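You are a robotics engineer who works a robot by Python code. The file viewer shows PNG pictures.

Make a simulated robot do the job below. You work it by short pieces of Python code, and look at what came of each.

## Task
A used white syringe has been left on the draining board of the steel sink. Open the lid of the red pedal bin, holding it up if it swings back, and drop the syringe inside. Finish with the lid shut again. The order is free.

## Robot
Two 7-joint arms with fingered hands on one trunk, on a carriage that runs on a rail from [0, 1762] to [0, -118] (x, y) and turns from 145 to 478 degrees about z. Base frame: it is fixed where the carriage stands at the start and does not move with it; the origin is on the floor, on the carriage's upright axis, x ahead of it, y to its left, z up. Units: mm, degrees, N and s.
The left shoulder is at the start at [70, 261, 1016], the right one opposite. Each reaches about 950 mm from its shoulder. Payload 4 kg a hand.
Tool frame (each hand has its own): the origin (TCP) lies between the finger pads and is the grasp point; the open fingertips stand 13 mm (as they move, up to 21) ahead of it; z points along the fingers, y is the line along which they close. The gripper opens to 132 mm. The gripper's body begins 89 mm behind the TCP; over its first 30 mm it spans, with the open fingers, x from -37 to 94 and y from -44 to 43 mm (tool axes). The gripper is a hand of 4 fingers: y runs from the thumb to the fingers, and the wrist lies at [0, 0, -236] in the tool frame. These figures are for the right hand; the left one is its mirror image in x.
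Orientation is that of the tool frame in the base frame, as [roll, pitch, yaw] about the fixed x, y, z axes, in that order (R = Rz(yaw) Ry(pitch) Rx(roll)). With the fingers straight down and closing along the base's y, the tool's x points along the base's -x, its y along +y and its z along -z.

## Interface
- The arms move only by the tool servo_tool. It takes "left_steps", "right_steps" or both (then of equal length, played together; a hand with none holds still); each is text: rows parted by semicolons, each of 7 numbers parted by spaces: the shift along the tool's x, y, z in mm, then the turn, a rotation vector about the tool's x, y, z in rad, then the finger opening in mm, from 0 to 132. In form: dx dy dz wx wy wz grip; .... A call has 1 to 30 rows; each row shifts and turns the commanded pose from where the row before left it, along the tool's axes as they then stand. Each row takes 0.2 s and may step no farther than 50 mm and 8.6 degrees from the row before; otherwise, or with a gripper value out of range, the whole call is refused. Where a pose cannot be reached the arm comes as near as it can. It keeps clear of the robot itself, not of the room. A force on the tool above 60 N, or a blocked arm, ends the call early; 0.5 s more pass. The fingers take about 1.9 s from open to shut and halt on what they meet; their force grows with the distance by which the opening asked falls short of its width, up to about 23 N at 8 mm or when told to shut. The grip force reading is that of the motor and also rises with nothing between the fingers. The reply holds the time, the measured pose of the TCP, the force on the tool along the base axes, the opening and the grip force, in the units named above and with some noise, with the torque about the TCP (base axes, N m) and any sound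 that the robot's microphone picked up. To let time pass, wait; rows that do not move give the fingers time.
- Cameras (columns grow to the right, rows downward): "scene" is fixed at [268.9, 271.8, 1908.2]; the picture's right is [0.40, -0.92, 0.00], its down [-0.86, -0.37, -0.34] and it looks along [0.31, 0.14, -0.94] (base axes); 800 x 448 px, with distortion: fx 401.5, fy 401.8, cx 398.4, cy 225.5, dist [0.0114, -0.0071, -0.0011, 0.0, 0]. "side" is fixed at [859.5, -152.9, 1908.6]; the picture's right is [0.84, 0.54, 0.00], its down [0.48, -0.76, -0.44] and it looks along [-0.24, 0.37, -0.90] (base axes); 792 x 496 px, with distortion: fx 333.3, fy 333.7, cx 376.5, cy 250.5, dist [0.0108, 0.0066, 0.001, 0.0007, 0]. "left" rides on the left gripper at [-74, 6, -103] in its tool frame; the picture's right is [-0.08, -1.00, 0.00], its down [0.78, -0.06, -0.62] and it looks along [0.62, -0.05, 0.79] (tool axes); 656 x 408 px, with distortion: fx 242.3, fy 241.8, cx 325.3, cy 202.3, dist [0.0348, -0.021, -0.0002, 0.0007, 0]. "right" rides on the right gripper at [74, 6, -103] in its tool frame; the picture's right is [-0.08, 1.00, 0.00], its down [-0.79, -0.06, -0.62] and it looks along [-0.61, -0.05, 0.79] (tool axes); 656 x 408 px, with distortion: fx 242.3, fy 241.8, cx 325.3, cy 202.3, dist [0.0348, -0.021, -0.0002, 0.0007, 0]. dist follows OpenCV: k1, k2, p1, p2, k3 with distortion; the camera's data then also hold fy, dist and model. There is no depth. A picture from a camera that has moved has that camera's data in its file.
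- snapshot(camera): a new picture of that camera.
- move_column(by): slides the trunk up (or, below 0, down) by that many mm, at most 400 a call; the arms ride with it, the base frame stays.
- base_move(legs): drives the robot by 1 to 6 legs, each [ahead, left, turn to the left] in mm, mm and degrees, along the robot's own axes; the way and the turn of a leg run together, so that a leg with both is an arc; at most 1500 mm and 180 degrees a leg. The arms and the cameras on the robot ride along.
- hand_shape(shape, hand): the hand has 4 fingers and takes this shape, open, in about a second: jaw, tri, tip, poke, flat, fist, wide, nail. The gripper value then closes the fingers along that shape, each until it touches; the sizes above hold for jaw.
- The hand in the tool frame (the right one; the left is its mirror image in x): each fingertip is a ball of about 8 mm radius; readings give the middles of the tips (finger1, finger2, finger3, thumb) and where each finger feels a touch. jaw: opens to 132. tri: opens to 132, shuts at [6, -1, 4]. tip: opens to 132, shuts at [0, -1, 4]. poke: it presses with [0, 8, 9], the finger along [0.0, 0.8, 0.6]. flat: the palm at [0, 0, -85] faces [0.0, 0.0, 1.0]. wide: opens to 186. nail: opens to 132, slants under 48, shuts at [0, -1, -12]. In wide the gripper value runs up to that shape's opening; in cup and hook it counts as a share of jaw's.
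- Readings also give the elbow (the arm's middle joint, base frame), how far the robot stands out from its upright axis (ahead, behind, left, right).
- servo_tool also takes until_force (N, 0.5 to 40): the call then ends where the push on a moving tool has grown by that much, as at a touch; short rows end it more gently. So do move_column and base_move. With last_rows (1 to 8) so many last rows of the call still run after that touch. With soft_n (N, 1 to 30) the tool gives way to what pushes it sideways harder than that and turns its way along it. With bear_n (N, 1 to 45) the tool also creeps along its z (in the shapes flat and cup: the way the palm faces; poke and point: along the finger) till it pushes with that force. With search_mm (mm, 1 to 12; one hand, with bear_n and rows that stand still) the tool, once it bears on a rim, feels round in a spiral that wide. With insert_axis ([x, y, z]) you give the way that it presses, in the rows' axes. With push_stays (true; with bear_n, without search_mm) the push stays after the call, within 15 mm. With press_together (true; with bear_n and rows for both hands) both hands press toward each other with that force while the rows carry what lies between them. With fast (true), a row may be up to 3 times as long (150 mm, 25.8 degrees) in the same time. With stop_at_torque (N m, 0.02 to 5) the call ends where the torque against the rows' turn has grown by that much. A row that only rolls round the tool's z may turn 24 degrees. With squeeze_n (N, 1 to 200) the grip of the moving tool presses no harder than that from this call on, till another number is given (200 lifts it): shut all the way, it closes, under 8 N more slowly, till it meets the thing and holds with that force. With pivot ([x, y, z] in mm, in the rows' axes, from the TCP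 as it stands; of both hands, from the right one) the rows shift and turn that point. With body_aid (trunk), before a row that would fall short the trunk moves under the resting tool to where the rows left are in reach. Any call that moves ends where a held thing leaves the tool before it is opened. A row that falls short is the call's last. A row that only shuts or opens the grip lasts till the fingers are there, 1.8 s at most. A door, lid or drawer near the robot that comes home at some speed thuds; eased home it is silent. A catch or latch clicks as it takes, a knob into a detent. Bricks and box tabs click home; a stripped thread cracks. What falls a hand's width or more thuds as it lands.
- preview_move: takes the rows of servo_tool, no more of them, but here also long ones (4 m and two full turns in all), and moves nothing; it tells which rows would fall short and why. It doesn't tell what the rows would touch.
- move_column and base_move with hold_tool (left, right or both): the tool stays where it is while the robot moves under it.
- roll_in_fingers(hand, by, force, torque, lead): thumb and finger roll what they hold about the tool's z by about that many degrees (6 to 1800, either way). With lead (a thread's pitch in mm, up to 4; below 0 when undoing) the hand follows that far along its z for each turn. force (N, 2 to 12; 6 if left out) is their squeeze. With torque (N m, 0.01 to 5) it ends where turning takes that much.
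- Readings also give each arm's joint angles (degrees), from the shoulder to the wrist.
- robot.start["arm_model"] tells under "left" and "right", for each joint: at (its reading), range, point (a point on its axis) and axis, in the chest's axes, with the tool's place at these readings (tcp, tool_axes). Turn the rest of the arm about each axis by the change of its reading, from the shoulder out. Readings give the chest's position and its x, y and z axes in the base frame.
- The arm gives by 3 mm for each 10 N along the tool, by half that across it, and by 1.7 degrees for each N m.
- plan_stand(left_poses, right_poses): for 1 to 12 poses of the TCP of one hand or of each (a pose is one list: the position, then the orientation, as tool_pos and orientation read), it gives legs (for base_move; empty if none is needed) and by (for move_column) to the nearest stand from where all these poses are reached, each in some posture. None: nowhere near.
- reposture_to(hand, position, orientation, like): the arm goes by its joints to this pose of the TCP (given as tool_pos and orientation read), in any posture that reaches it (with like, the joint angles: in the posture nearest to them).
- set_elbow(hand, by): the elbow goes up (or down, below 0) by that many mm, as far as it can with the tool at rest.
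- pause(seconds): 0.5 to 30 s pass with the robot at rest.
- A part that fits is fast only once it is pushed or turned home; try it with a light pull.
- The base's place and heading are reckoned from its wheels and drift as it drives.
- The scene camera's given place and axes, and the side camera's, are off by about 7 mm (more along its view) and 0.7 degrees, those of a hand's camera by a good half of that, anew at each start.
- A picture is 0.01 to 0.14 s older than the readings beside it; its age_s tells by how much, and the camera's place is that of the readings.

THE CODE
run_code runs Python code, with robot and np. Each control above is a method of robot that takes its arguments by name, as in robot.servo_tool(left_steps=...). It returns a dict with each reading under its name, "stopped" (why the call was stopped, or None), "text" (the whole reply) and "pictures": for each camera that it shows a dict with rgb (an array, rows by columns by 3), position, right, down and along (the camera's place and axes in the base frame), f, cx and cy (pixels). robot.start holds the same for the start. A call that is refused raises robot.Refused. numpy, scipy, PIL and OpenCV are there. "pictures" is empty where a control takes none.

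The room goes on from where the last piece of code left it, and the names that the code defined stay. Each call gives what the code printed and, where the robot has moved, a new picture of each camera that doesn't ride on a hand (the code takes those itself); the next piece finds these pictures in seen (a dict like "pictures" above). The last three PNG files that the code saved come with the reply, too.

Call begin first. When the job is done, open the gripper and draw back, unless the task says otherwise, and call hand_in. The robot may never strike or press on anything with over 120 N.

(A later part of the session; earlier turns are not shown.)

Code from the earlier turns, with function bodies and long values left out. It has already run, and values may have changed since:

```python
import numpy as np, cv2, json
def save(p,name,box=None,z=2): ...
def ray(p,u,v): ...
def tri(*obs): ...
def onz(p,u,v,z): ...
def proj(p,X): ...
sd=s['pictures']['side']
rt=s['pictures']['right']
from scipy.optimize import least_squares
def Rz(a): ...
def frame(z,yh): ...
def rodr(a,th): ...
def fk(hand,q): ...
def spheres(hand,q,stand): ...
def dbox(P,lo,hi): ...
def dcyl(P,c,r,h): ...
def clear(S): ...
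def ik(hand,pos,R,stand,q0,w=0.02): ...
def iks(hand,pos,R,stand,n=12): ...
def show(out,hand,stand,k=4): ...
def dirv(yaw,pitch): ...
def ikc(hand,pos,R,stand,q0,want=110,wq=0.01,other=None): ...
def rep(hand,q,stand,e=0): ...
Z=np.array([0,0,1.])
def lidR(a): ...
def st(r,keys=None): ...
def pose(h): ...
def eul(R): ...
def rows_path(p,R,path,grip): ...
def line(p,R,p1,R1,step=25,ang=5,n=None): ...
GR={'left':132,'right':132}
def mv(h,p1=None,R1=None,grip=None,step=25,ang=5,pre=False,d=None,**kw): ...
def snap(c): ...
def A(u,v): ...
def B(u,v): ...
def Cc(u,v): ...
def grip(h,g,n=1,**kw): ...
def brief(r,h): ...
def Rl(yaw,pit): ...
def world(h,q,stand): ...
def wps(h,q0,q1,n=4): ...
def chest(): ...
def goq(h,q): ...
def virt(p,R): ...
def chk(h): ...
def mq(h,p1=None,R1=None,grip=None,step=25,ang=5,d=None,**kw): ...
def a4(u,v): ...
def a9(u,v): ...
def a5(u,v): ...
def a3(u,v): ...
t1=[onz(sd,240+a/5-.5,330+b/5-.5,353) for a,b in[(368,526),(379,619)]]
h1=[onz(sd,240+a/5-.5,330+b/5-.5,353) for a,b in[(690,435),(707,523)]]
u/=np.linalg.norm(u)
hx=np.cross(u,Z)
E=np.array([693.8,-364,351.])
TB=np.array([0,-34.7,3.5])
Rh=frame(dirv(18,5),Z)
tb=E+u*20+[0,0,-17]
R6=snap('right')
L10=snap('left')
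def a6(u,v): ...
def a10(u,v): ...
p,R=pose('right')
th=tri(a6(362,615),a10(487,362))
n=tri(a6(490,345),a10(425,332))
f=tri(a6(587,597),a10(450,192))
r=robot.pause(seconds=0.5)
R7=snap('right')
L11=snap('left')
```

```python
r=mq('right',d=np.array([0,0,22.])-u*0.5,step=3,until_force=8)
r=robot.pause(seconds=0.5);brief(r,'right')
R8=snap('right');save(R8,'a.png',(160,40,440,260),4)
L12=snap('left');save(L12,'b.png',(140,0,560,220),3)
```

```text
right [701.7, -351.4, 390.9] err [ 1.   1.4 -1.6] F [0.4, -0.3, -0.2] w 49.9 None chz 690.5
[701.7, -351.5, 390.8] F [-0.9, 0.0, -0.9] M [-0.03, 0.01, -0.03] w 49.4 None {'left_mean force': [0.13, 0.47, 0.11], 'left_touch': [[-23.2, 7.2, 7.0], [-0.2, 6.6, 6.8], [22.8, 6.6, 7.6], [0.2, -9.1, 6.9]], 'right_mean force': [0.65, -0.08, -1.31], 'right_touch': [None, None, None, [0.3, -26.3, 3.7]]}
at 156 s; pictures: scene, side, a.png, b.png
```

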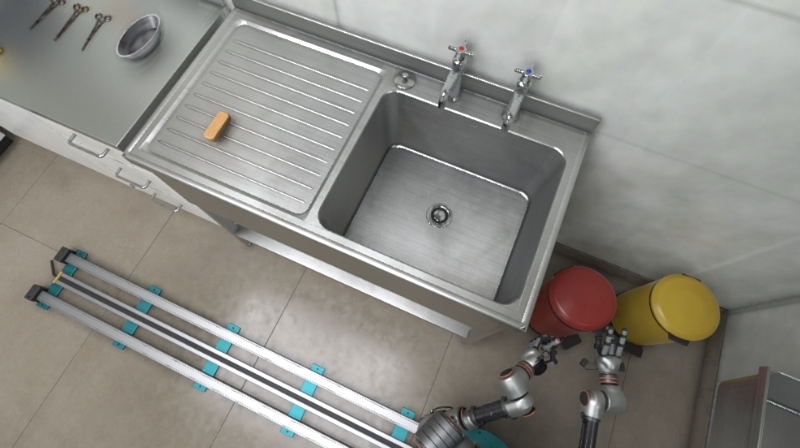

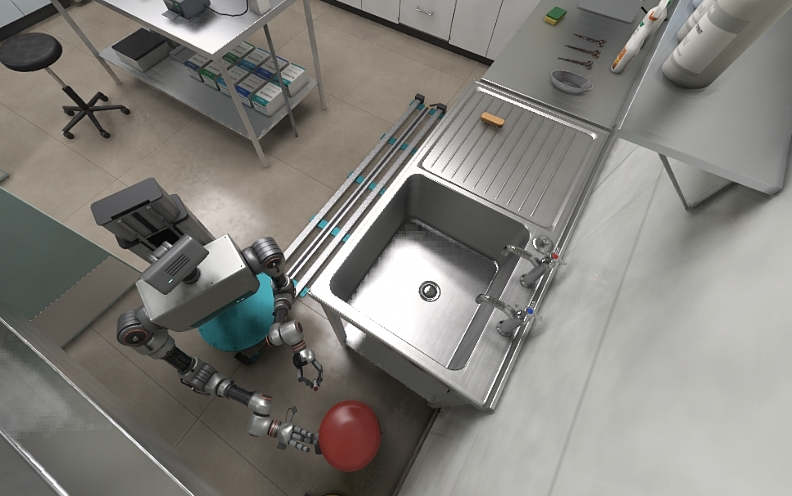

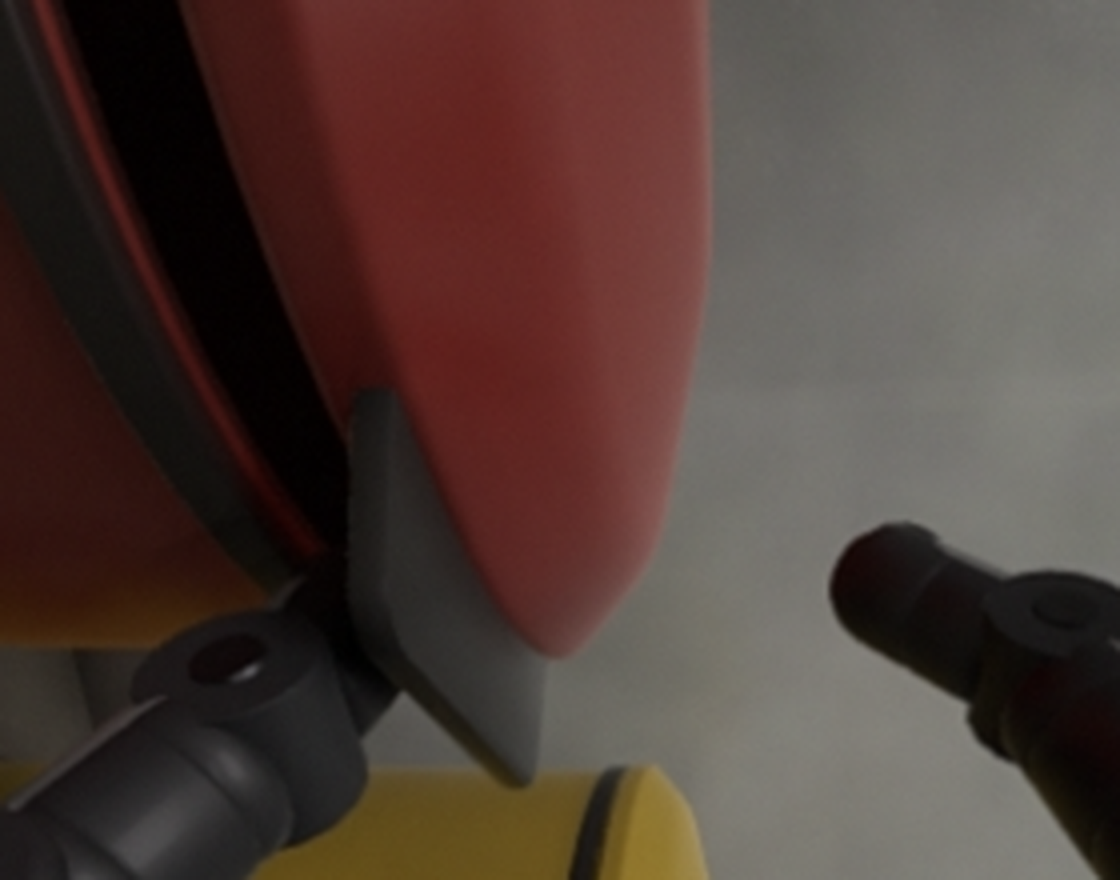

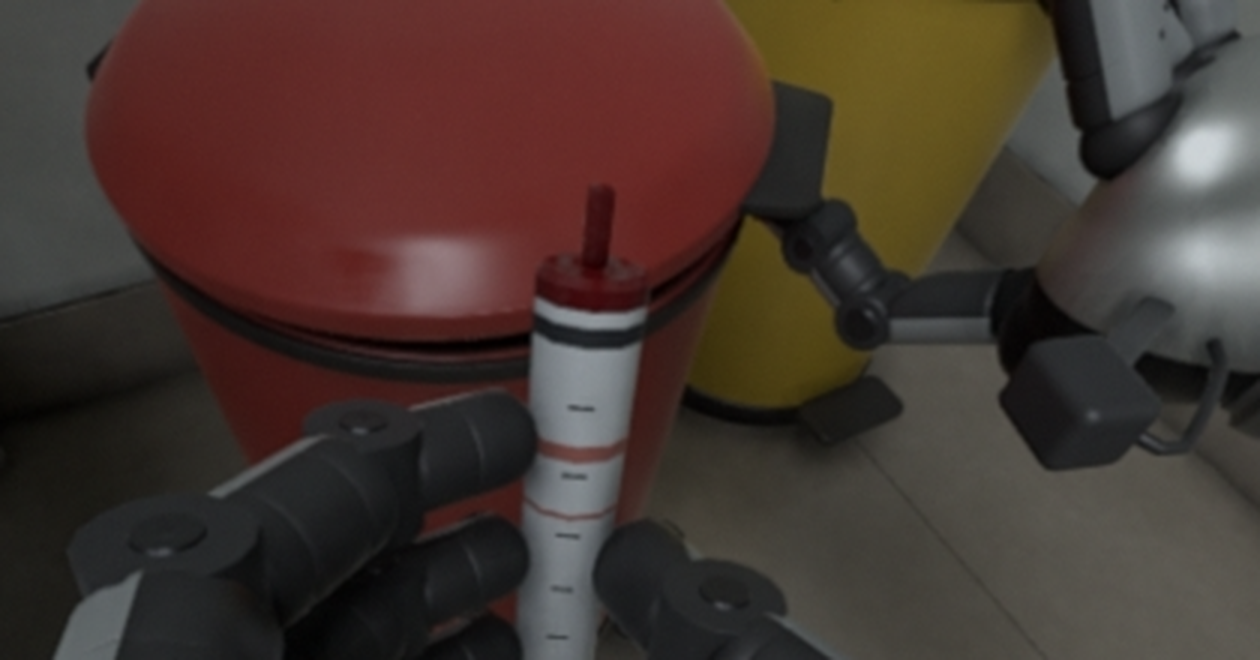

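```python
H=E-u*264;H[2]=348
p,R=pose('right');tb=p+R@TB;d=tb-H
rad=np.hypot(d@u,d[2]);ang=np.degrees(np.arctan2(d[2],d@u));lat=d@hx;print(rad,ang,lat)
def arcpose(a,rr=None):
    rr=rad if rr is None else rr
    Rh=frame(dirv(18-3*a/60,5+25*max(a-2,0)/58),Z)
    return H+lidR(a)@u*rr+hx*lat-Rh@TB,Rh
def arc(a0,a1,da=2.0,r0=None,r1=None,**kw):
    r0=rad if r0 is None else r0;r1=r0 if r1 is None else r1
    n=int(np.ceil(abs(a1-a0)/da));path=[arcpose(a0+(a1-a0)*i/n,r0+(r1-r0)*i/n) for i in range(1,n+1)]
    p,R=arcpose(a0,r0)
    r=robot.servo_tool(right_steps=';'.join(rows_path(p,R,path,GR['right'])),**kw)
    brief(r,'right');chk('right')
    p,R=pose('right');d=p+R@TB-H
    print('thumb r %.1f a %.1f lat %.1f'%(np.hypot(d@u,d[2]),np.degrees(np.arctan2(d[2],d@u)),d@hx));return r
r=arc(ang,24,da=1.5)
R9=snap('right');save(R9,'a.png',(100,20,460,300),3)
L13=snap('left');save(L13,'b.png',None,2)
```

```text
249.19658937876943 1.8228989938738982 2.547145865501199
[720.4, -335.5, 485.8] F [0.8, 0.7, -1.2] M [0.0, 0.0, -0.03] w 50.2 None {'left_touch': [[-22.5, 7.0, 7.3], [-0.4, 5.6, 7.2], [22.7, 6.0, 7.0], [0.0, -9.1, 5.9]], 'right_touch': [None, None, None, [1.7, -27.6, 6.0]]}
   right [ 33.  -8. -30.  91.  16. -47.  -4.] e 0.0 mg 15 {'sink': 297, 'trough': 92, 'red': 123} elb [ 195. -407.  396.] wr [ 501. -405.  545.]
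thumb r 251.6 a 24.2 lat 2.5
at 159 s; pictures: scene, side, a.png, b.png
```

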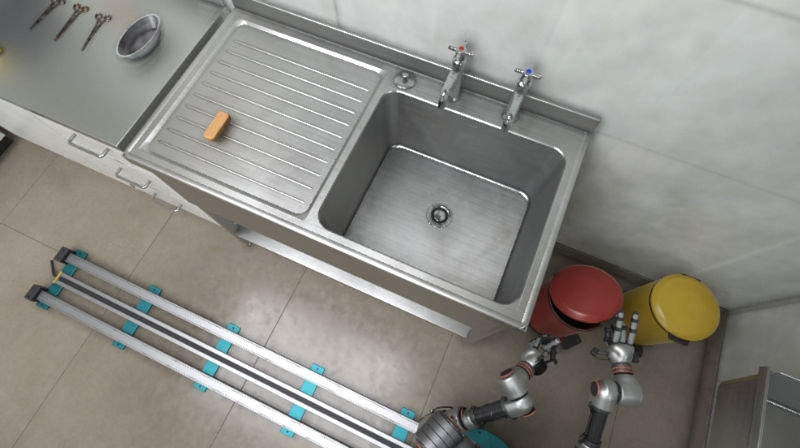

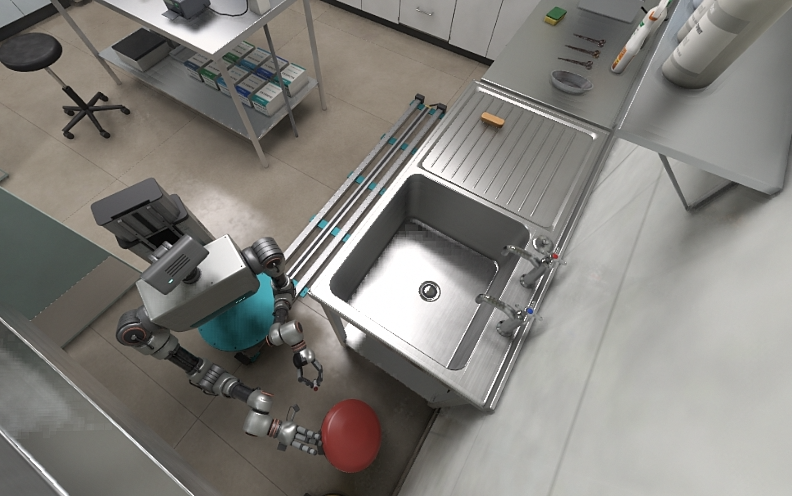

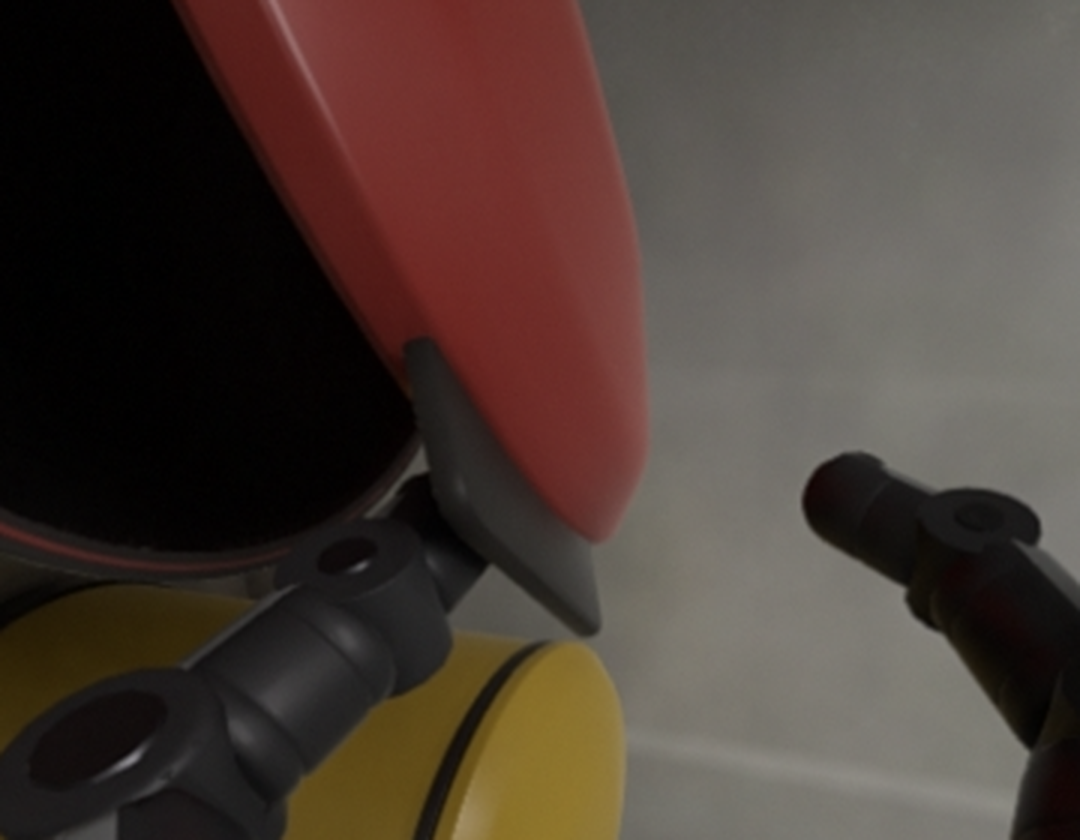

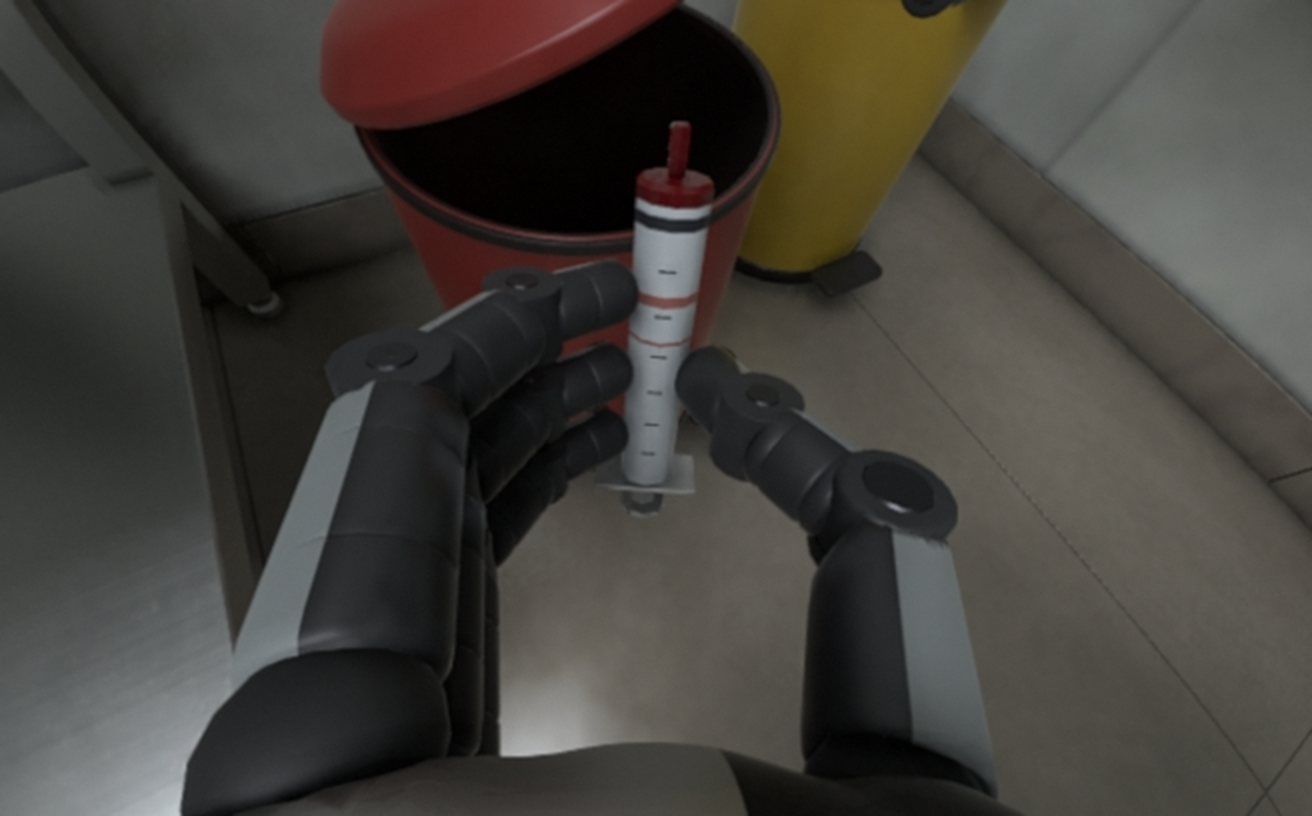

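```python
def tabchk(P,n,f):
    # place the two outer corners (65 mm apart along the hinge) from one view
    o,d1=ray(P,*n);_,d2=ray(P,*f)
    s_=np.linalg.lstsq(np.column_stack([-d1,d2]),hx*-64.7 if (hx@np.array([1,-1,0]))<0 else hx*64.7,rcond=None)[0]
    m=o+(d1*s_[0]+d2*s_[1])/2;d=m-H
    print('tab edge r %.1f a %.1f lat %.1f'%(np.hypot(d@u,d[2]),np.degrees(np.arctan2(d[2],d@u)),d@hx))
tabchk(R6,a6(490,345)[1:],a6(587,597)[1:])
tabchk(R8,a6(392,620)[1:],a6(530,778)[1:])
tabchk(R9,(100+460/3-.5,20+492/3-.5),(100+598/3-.5,20+628/3-.5))
r=arc(24,45,da=1.5,r0=rad,r1=rad-3)
R10=snap('right');save(R10,'a.png',(100,20,460,300),3)
```

```text
tab edge r 264.2 a 0.7 lat -1.6
tab edge r 263.8 a 3.9 lat -7.8
tab edge r 266.3 a 26.4 lat 1.2
[761.1, -294.8, 557.4] F [-1.0, -1.4, -0.8] M [-0.02, 0.03, 0.01] w 50.2 None {'left_touch': [[-23.1, 6.4, 7.3], [0.7, 5.8, 6.7], [23.1, 6.3, 7.2], [0.9, -9.1, 6.2]], 'right_touch': [None, None, None, [3.8, -31.0, 9.8]]}
   right [ 49. -11. -37.  82.  15. -60.   9.] e 0.0 mg 12 {'sink': 252, 'trough': 81, 'red': 188} elb [ 269. -409.  473.] wr [ 553. -357.  651.]
thumb r 249.4 a 44.9 lat 3.6
at 162 s; pictures: scene, side, a.png
```

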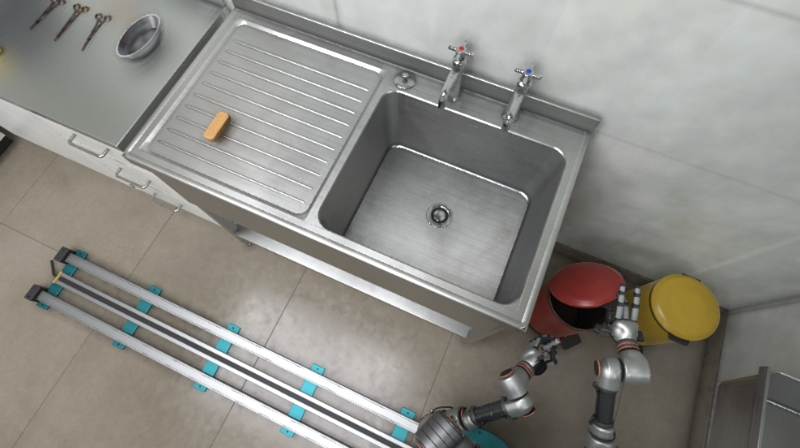

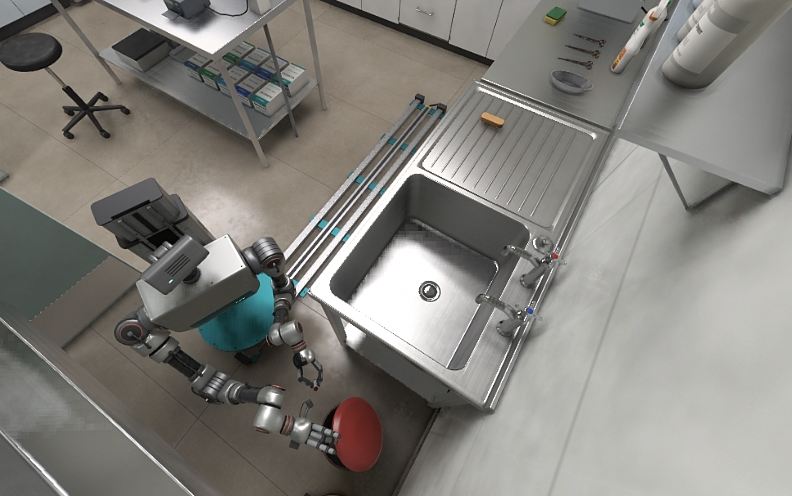

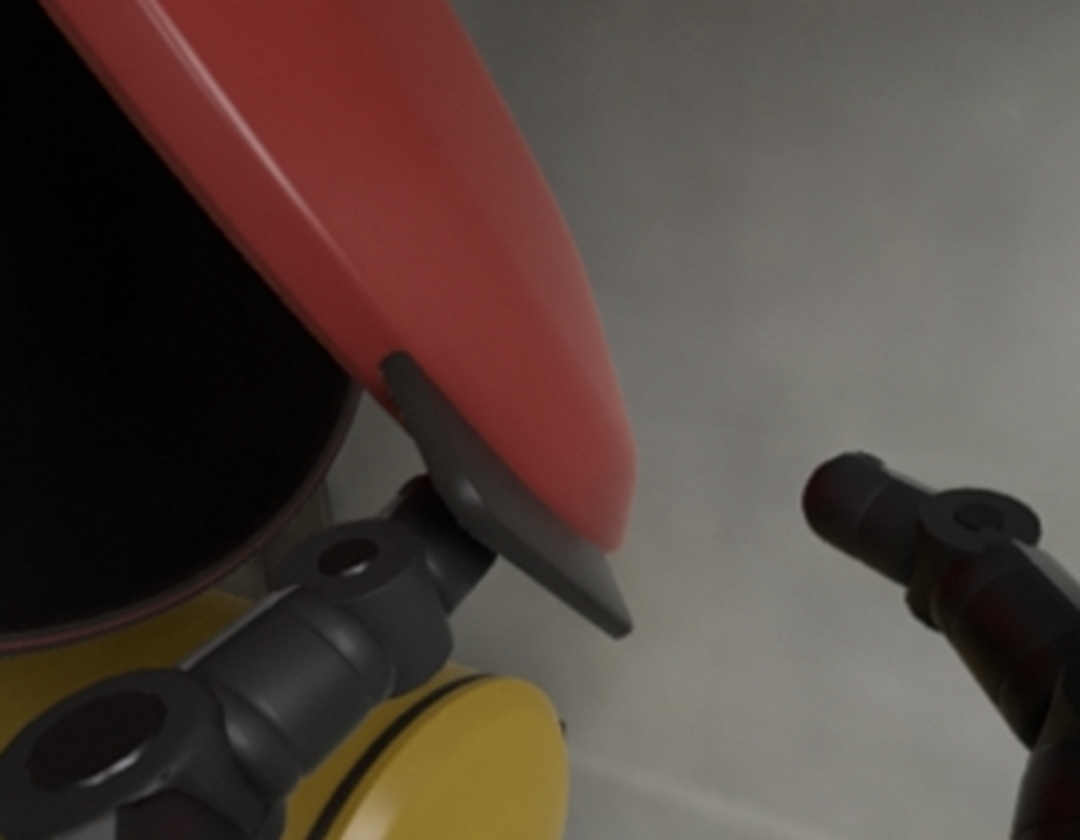

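```python
tabchk(R10,(100+468/3-.5,20+495/3-.5),(100+630/3-.5,20+627/3-.5))
r=arc(45,63,da=1.5,r0=rad-3,r1=rad-2)
R11=snap('right');save(R11,'a.png',(100,20,460,300),3)
L14=snap('left');save(L14,'b.png',None,2)
```

```text
tab edge r 266.8 a 46.9 lat -0.4
[807.3, -249.5, 601.6] F [0.1, -0.6, 0.7] M [-0.05, 0.02, 0.01] w 48.7 None {'left_touch': [[-23.2, 6.2, 7.4], [-0.7, 6.0, 7.0], [23.2, 5.9, 8.0], [-0.2, -9.5, 5.4]], 'right_touch': [None, None, None, [3.8, -32.6, 12.1]]}
   right [ 68. -15. -48.  62.  25. -61.  20.] e 0.0 mg 8 {'sink': 202, 'trough': 87, 'red': 246} elb [ 322. -403.  577.] wr [ 612. -303.  724.]
thumb r 250.4 a 62.5 lat 3.1
at 165 s; pictures: scene, side, a.png, b.png
```

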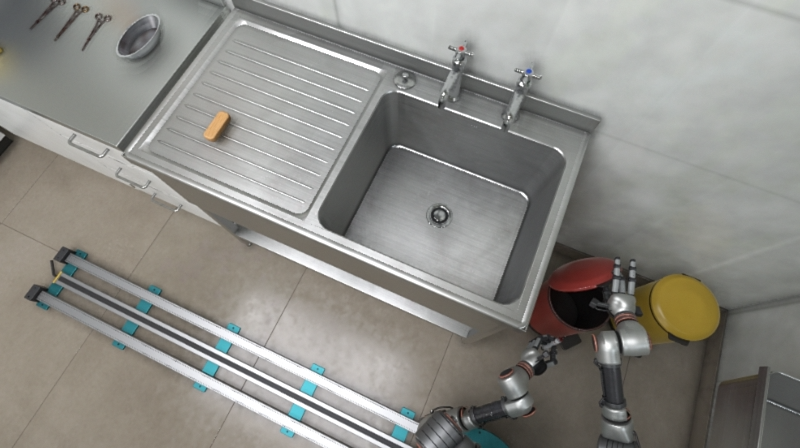

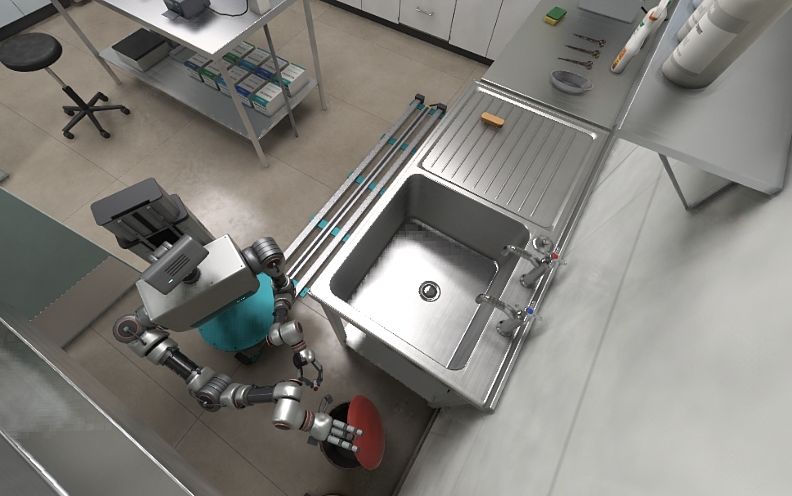

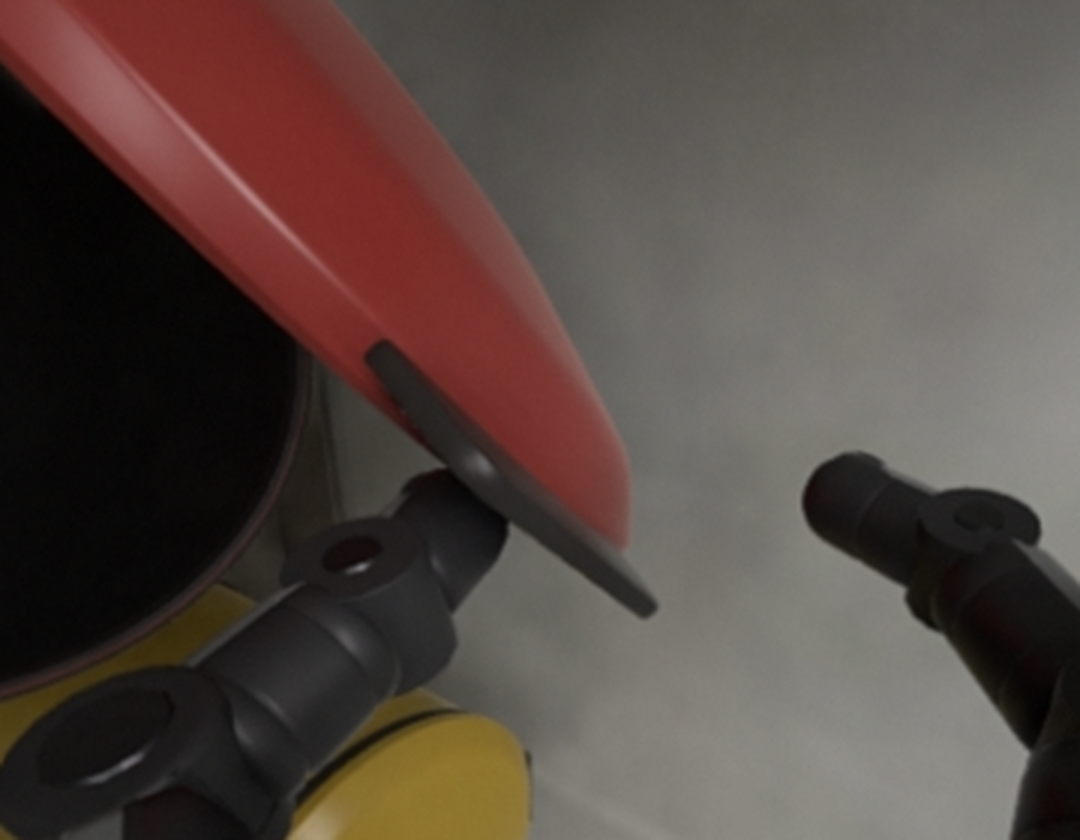

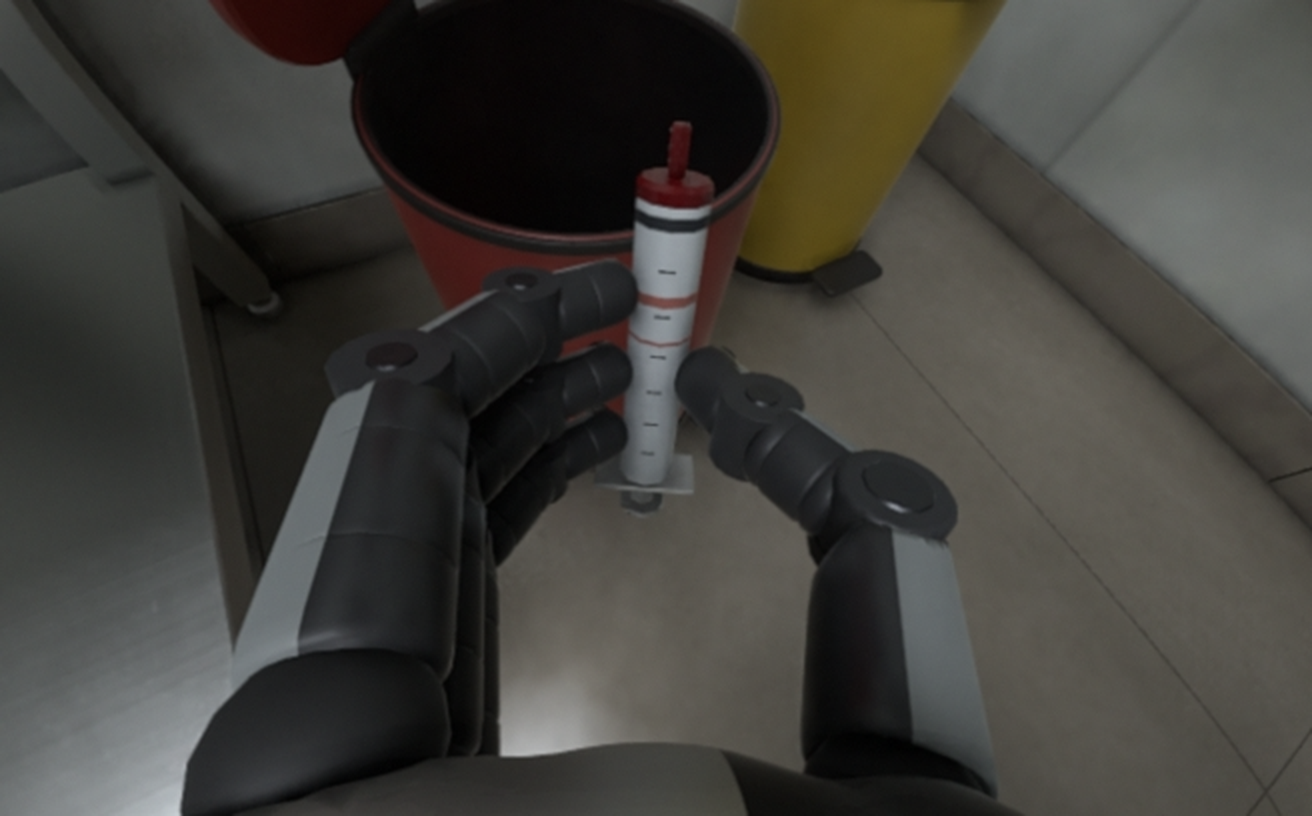

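```python
P=np.array([onz(L14,a/2-.5,b/2-.5,346) for a,b in[(362,110),(378,155),(430,200),(500,226),(570,236),(625,235),(735,190),(765,150),(772,110),(757,65),(715,22),(430,12)]])
f=least_squares(lambda x:np.hypot(P[:,0]-x[0],P[:,1]-x[1])-x[2],[797,-272,128]);print(f.x.round(1),f.fun.round(1))
r=mq('left',[640,-210,425],Rl(-33,16),step=15,until_force=8);chk('left');brief(r,'right')
if not r['stopped']:
    r=mq('left',[710,-238,420],Rl(-35,12),step=15,until_force=8);chk('left');brief(r,'right')
L15=snap('left');save(L15,'a.png',None,2)
R12=snap('right');save(R12,'b.png',None,1.5)
```

```text
[ 800.9 -264.5  119.1] [-0.6  0.4  0.5 -0.4 -0.1  1.3  0.4 -1.  -1.7 -0.7  2.5 -0.8]
left [638.4, -209.6, 425.7] err [-1.6  0.4  0.7] F [0.4, -0.1, -0.1] w 11.0 None chz 689.9
   left [  3.  -0. -22. 121. -14. -51. 103.] e 0.0 mg 22 {'sink': 56, 'trough': 372, 'red': 137} elb [203.  68. 319.] wr [448. -87. 491.]
[807.2, -249.4, 601.7] F [-0.7, -0.5, -0.2] M [0.0, 0.05, -0.03] w 49.7 None {'left_touch': [[-22.5, 7.0, 6.9], [-0.3, 6.5, 6.9], [22.6, 6.4, 7.0], [-0.5, -9.2, 7.0]], 'right_touch': [None, None, None, [3.6, -31.7, 10.7]]}
left [710.8, -237.2, 418.7] err [ 0.8  0.8 -1.3] F [0.9, 0.0, -0.3] w 10.9 None chz 689.3
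   left [ 12.   1. -20. 106.  -8. -40. 102.] e 0.0 mg 24 {'sink': 70, 'trough': 351, 'red': 65} elb [259.  54. 331.] wr [ 522. -106.  468.]
[807.2, -249.3, 601.7] F [-0.4, -0.9, 0.2] M [0.0, 0.02, 0.02] w 49.8 None {'left_touch': [[-22.6, 6.6, 5.8], [0.0, 6.9, 6.8], [23.1, 6.9, 6.2], [0.1, -8.3, 6.0]], 'right_touch': [None, None, None, [4.6, -32.7, 10.6]]}
at 172 s; pictures: scene, side, a.png, b.png
```

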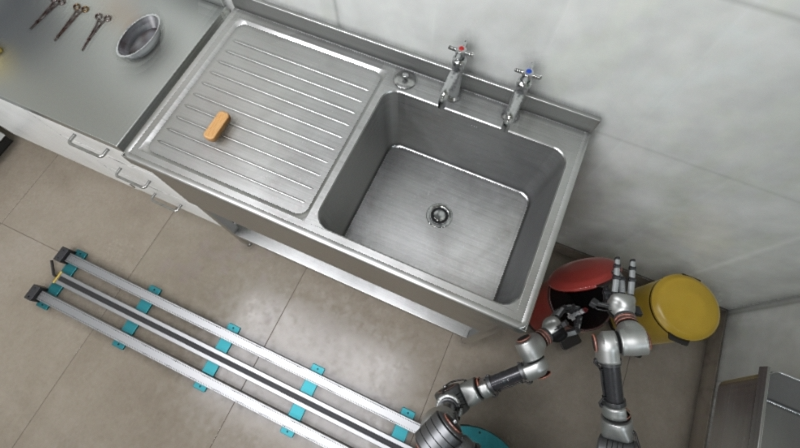

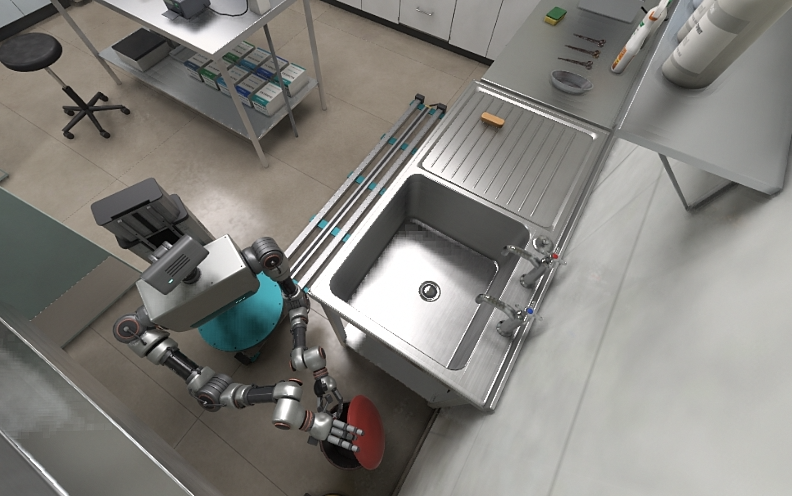

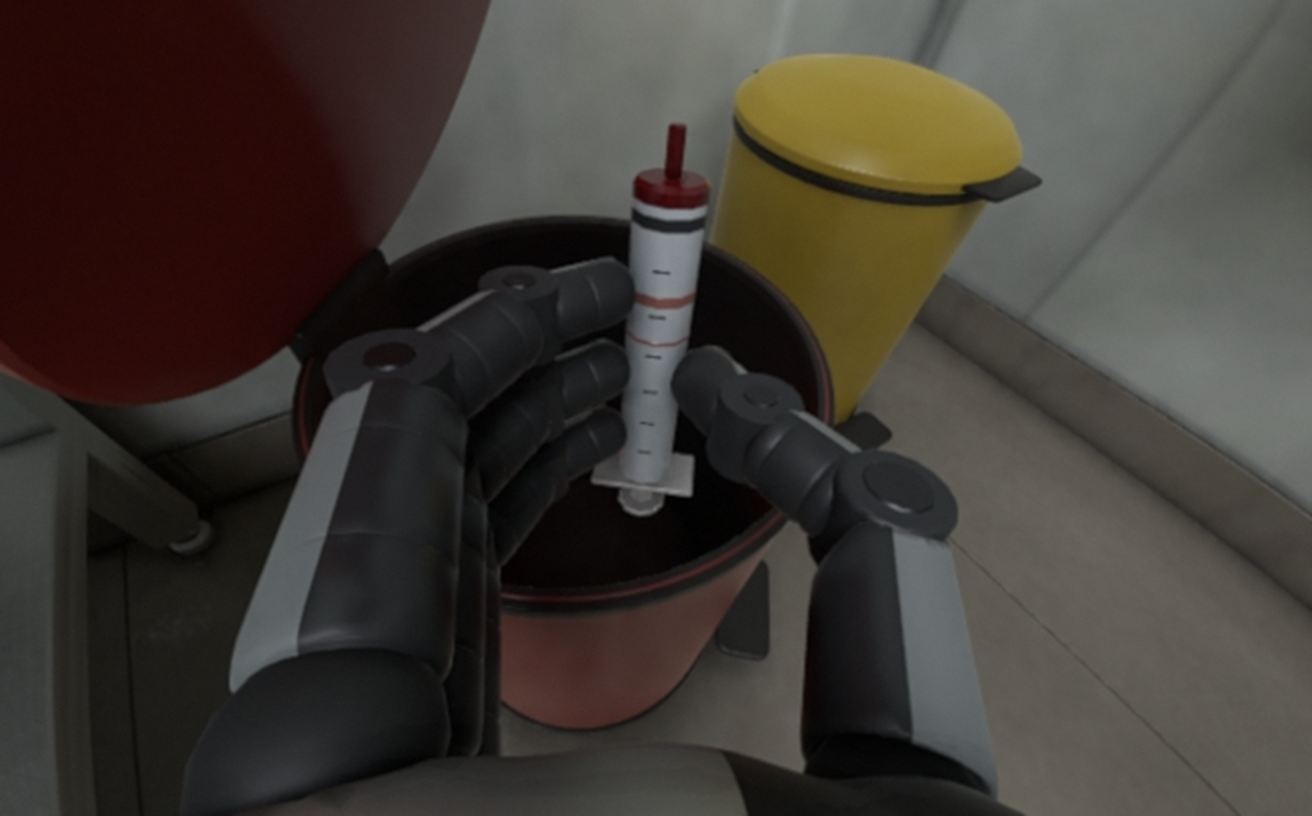

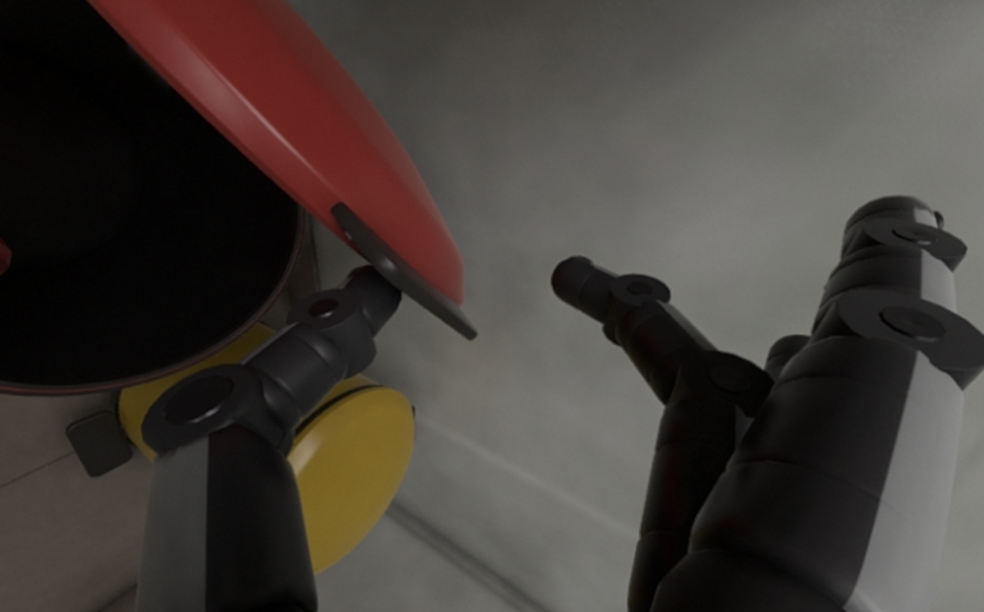

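```python
r=mq('left',[775,-268,398],Rl(-35,13),step=10,until_force=6);chk('left');brief(r,'right')
L16=snap('left');save(L16,'a.png',None,2)
R13=snap('right');save(R13,'b.png',None,1.5)
```

```text
left [775.1, -269.3, 398.5] err [ 0.1 -1.3  0.5] F [-0.3, 0.2, 1.1] w 11.2 None chz 689.3
   left [ 21.  -0. -19.  90.  -6. -34. 102.] e 0.0 mg 23 {'sink': 58, 'trough': 321, 'red': 8} elb [309.  28. 353.] wr [ 587. -136.  451.]
[807.3, -249.3, 601.6] F [-0.3, -0.4, -0.1] M [-0.01, 0.0, 0.01] w 50.6 None {'left_touch': [[-23.5, 7.0, 7.1], [-0.2, 7.5, 6.8], [23.3, 6.0, 7.1], [0.6, -7.9, 6.2]], 'right_touch': [None, None, None, [4.4, -33.3, 10.9]]}
at 176 s; pictures: scene, side, a.png, b.png
```

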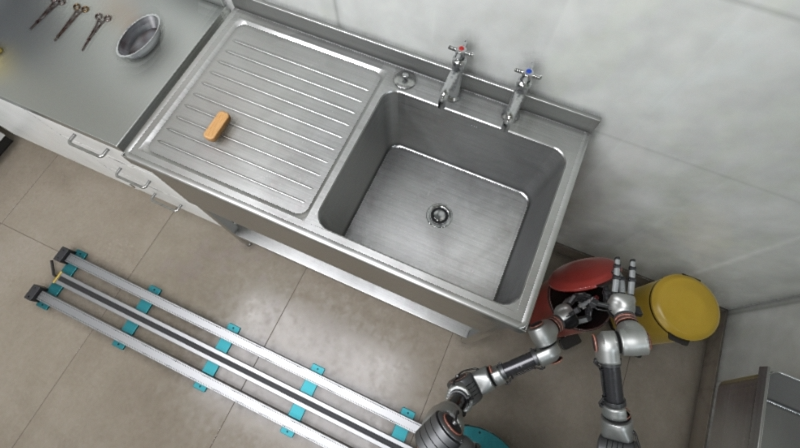

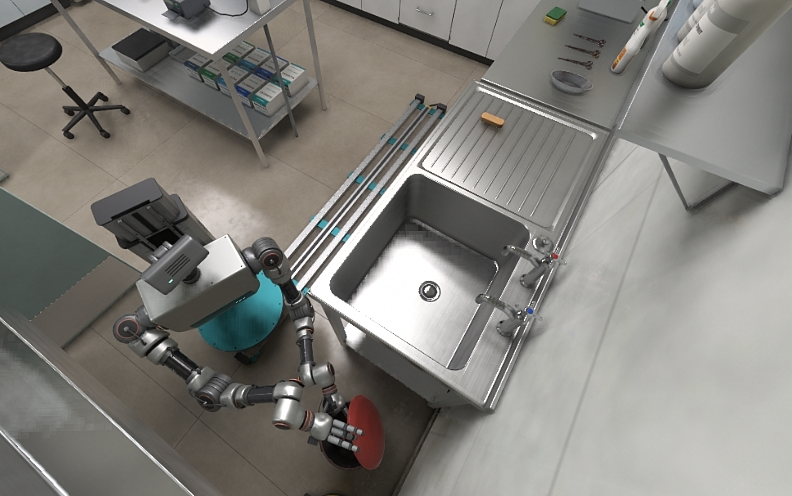

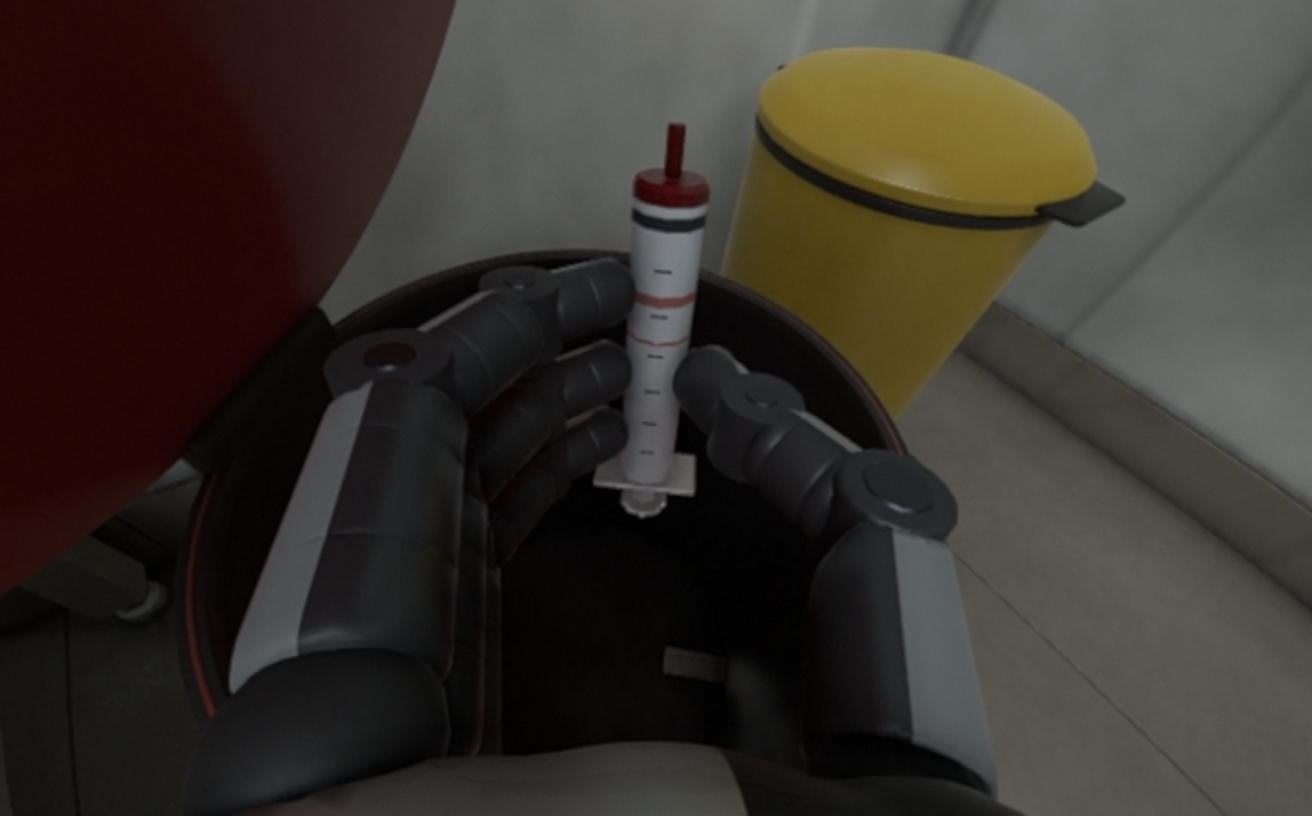

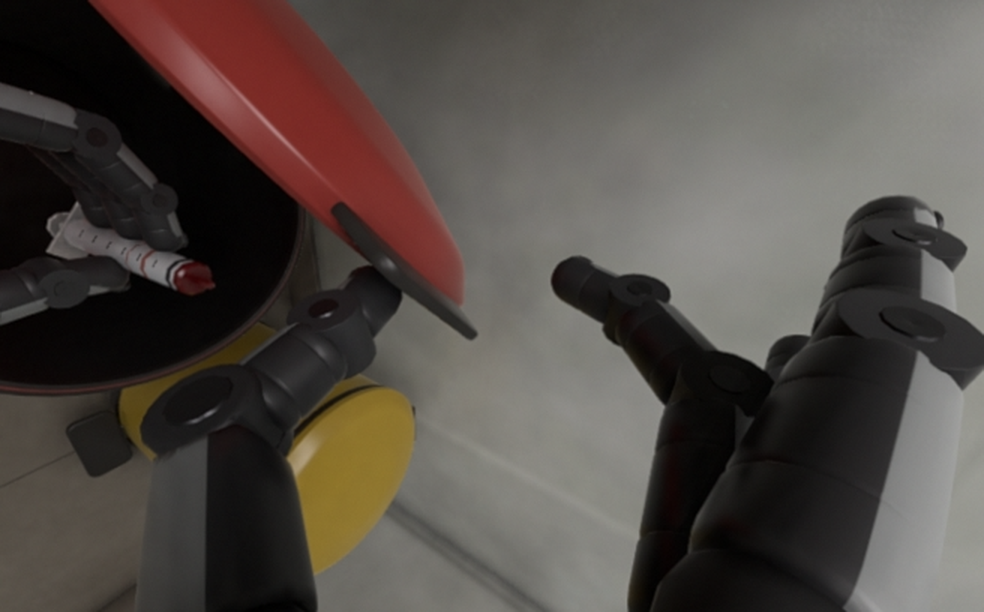

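```python
r=grip('left',60,n=4);print(r['text'])
def bright(p,name,z=2,g=0.5,box=None):
    q=dict(p);q['rgb']=255*(np.array(p['rgb'])/255.)**g;save(q,name,box,z)
L17=snap('left');bright(L17,'a.png')
R14=snap('right');bright(R14,'b.png',1.5)
```

```text
60 -> 59.0 0.0 [[-23.1, 37.6, 6.6], [0.1, 38.2, 6.6], [23.2, 37.9, 5.9], [0.2, -38.5, 3.8]] None
time: 178.1
left_tool_pos: [775.1, -269.3, 398.6]
left_orientation: [-178.9, 77.3, 145.5]
left_ft_force: [-0.1, 0.1, -0.7]
left_mean force: [0.16, 0.12, 0.1]
left_moment: [0.03, 0.0, -0.01]
left_grip_width: 59.0
left_gripper_force: 0.0
left_shape: jaw
left_fingertips: [[-23.1, 37.6, 6.6], [0.1, 38.2, 6.6], [23.2, 37.9, 5.9], [0.2, -38.5, 3.8]]
left_joint angles: [21.1, -0.1, -19.1, 90.3, -5.6, -33.6, 102.5]
left_elbow: [308.0, 30.4, 350.6]
right_tool_pos: [807.3, -249.3, 601.6]
right_orientation: [121.2, 0.3, 105.0]
right_ft_force: [-0.1, 0.5, 0.1]
right_mean force: [-0.44, -0.43, 0.33]
right_moment: [-0.01, -0.04, -0.01]
right_grip_width: 50.6
right_gripper_force: 0.1
right_shape: tip
right_fingertips: [[23.6, 103.5, -12.9], [-0.4, 33.8, 4.7], [-22.5, 102.1, -12.3], [0.5, -34.5, 3.7]]
right_touch: [-, -, -, [4.6, -32.8, 10.1]]
right_joint angles: [68.1, -14.6, -47.7, 62.3, 24.6, -60.8, 20.1]
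right_elbow: [319.1, -401.3, 580.1]
left joints allow a turn about the tool's z of: [360.0, -20.0]
trunk travel left (down, up): [-167.0, 773.0]
robot x, y, heading: [-1.6, -115.6, -22.3]
stands out: [858.0, 903.0, 1977.0, 331.0]
chest position: [0.4, -114.8, 689.3]
chest axes: [[0.9254, -0.3789, 0.0], [0.3789, 0.9254, 0.0], [0.0, 0.0, 1.0]]
heard: thud
at 178 s; pictures: scene, side, a.png, b.png
```

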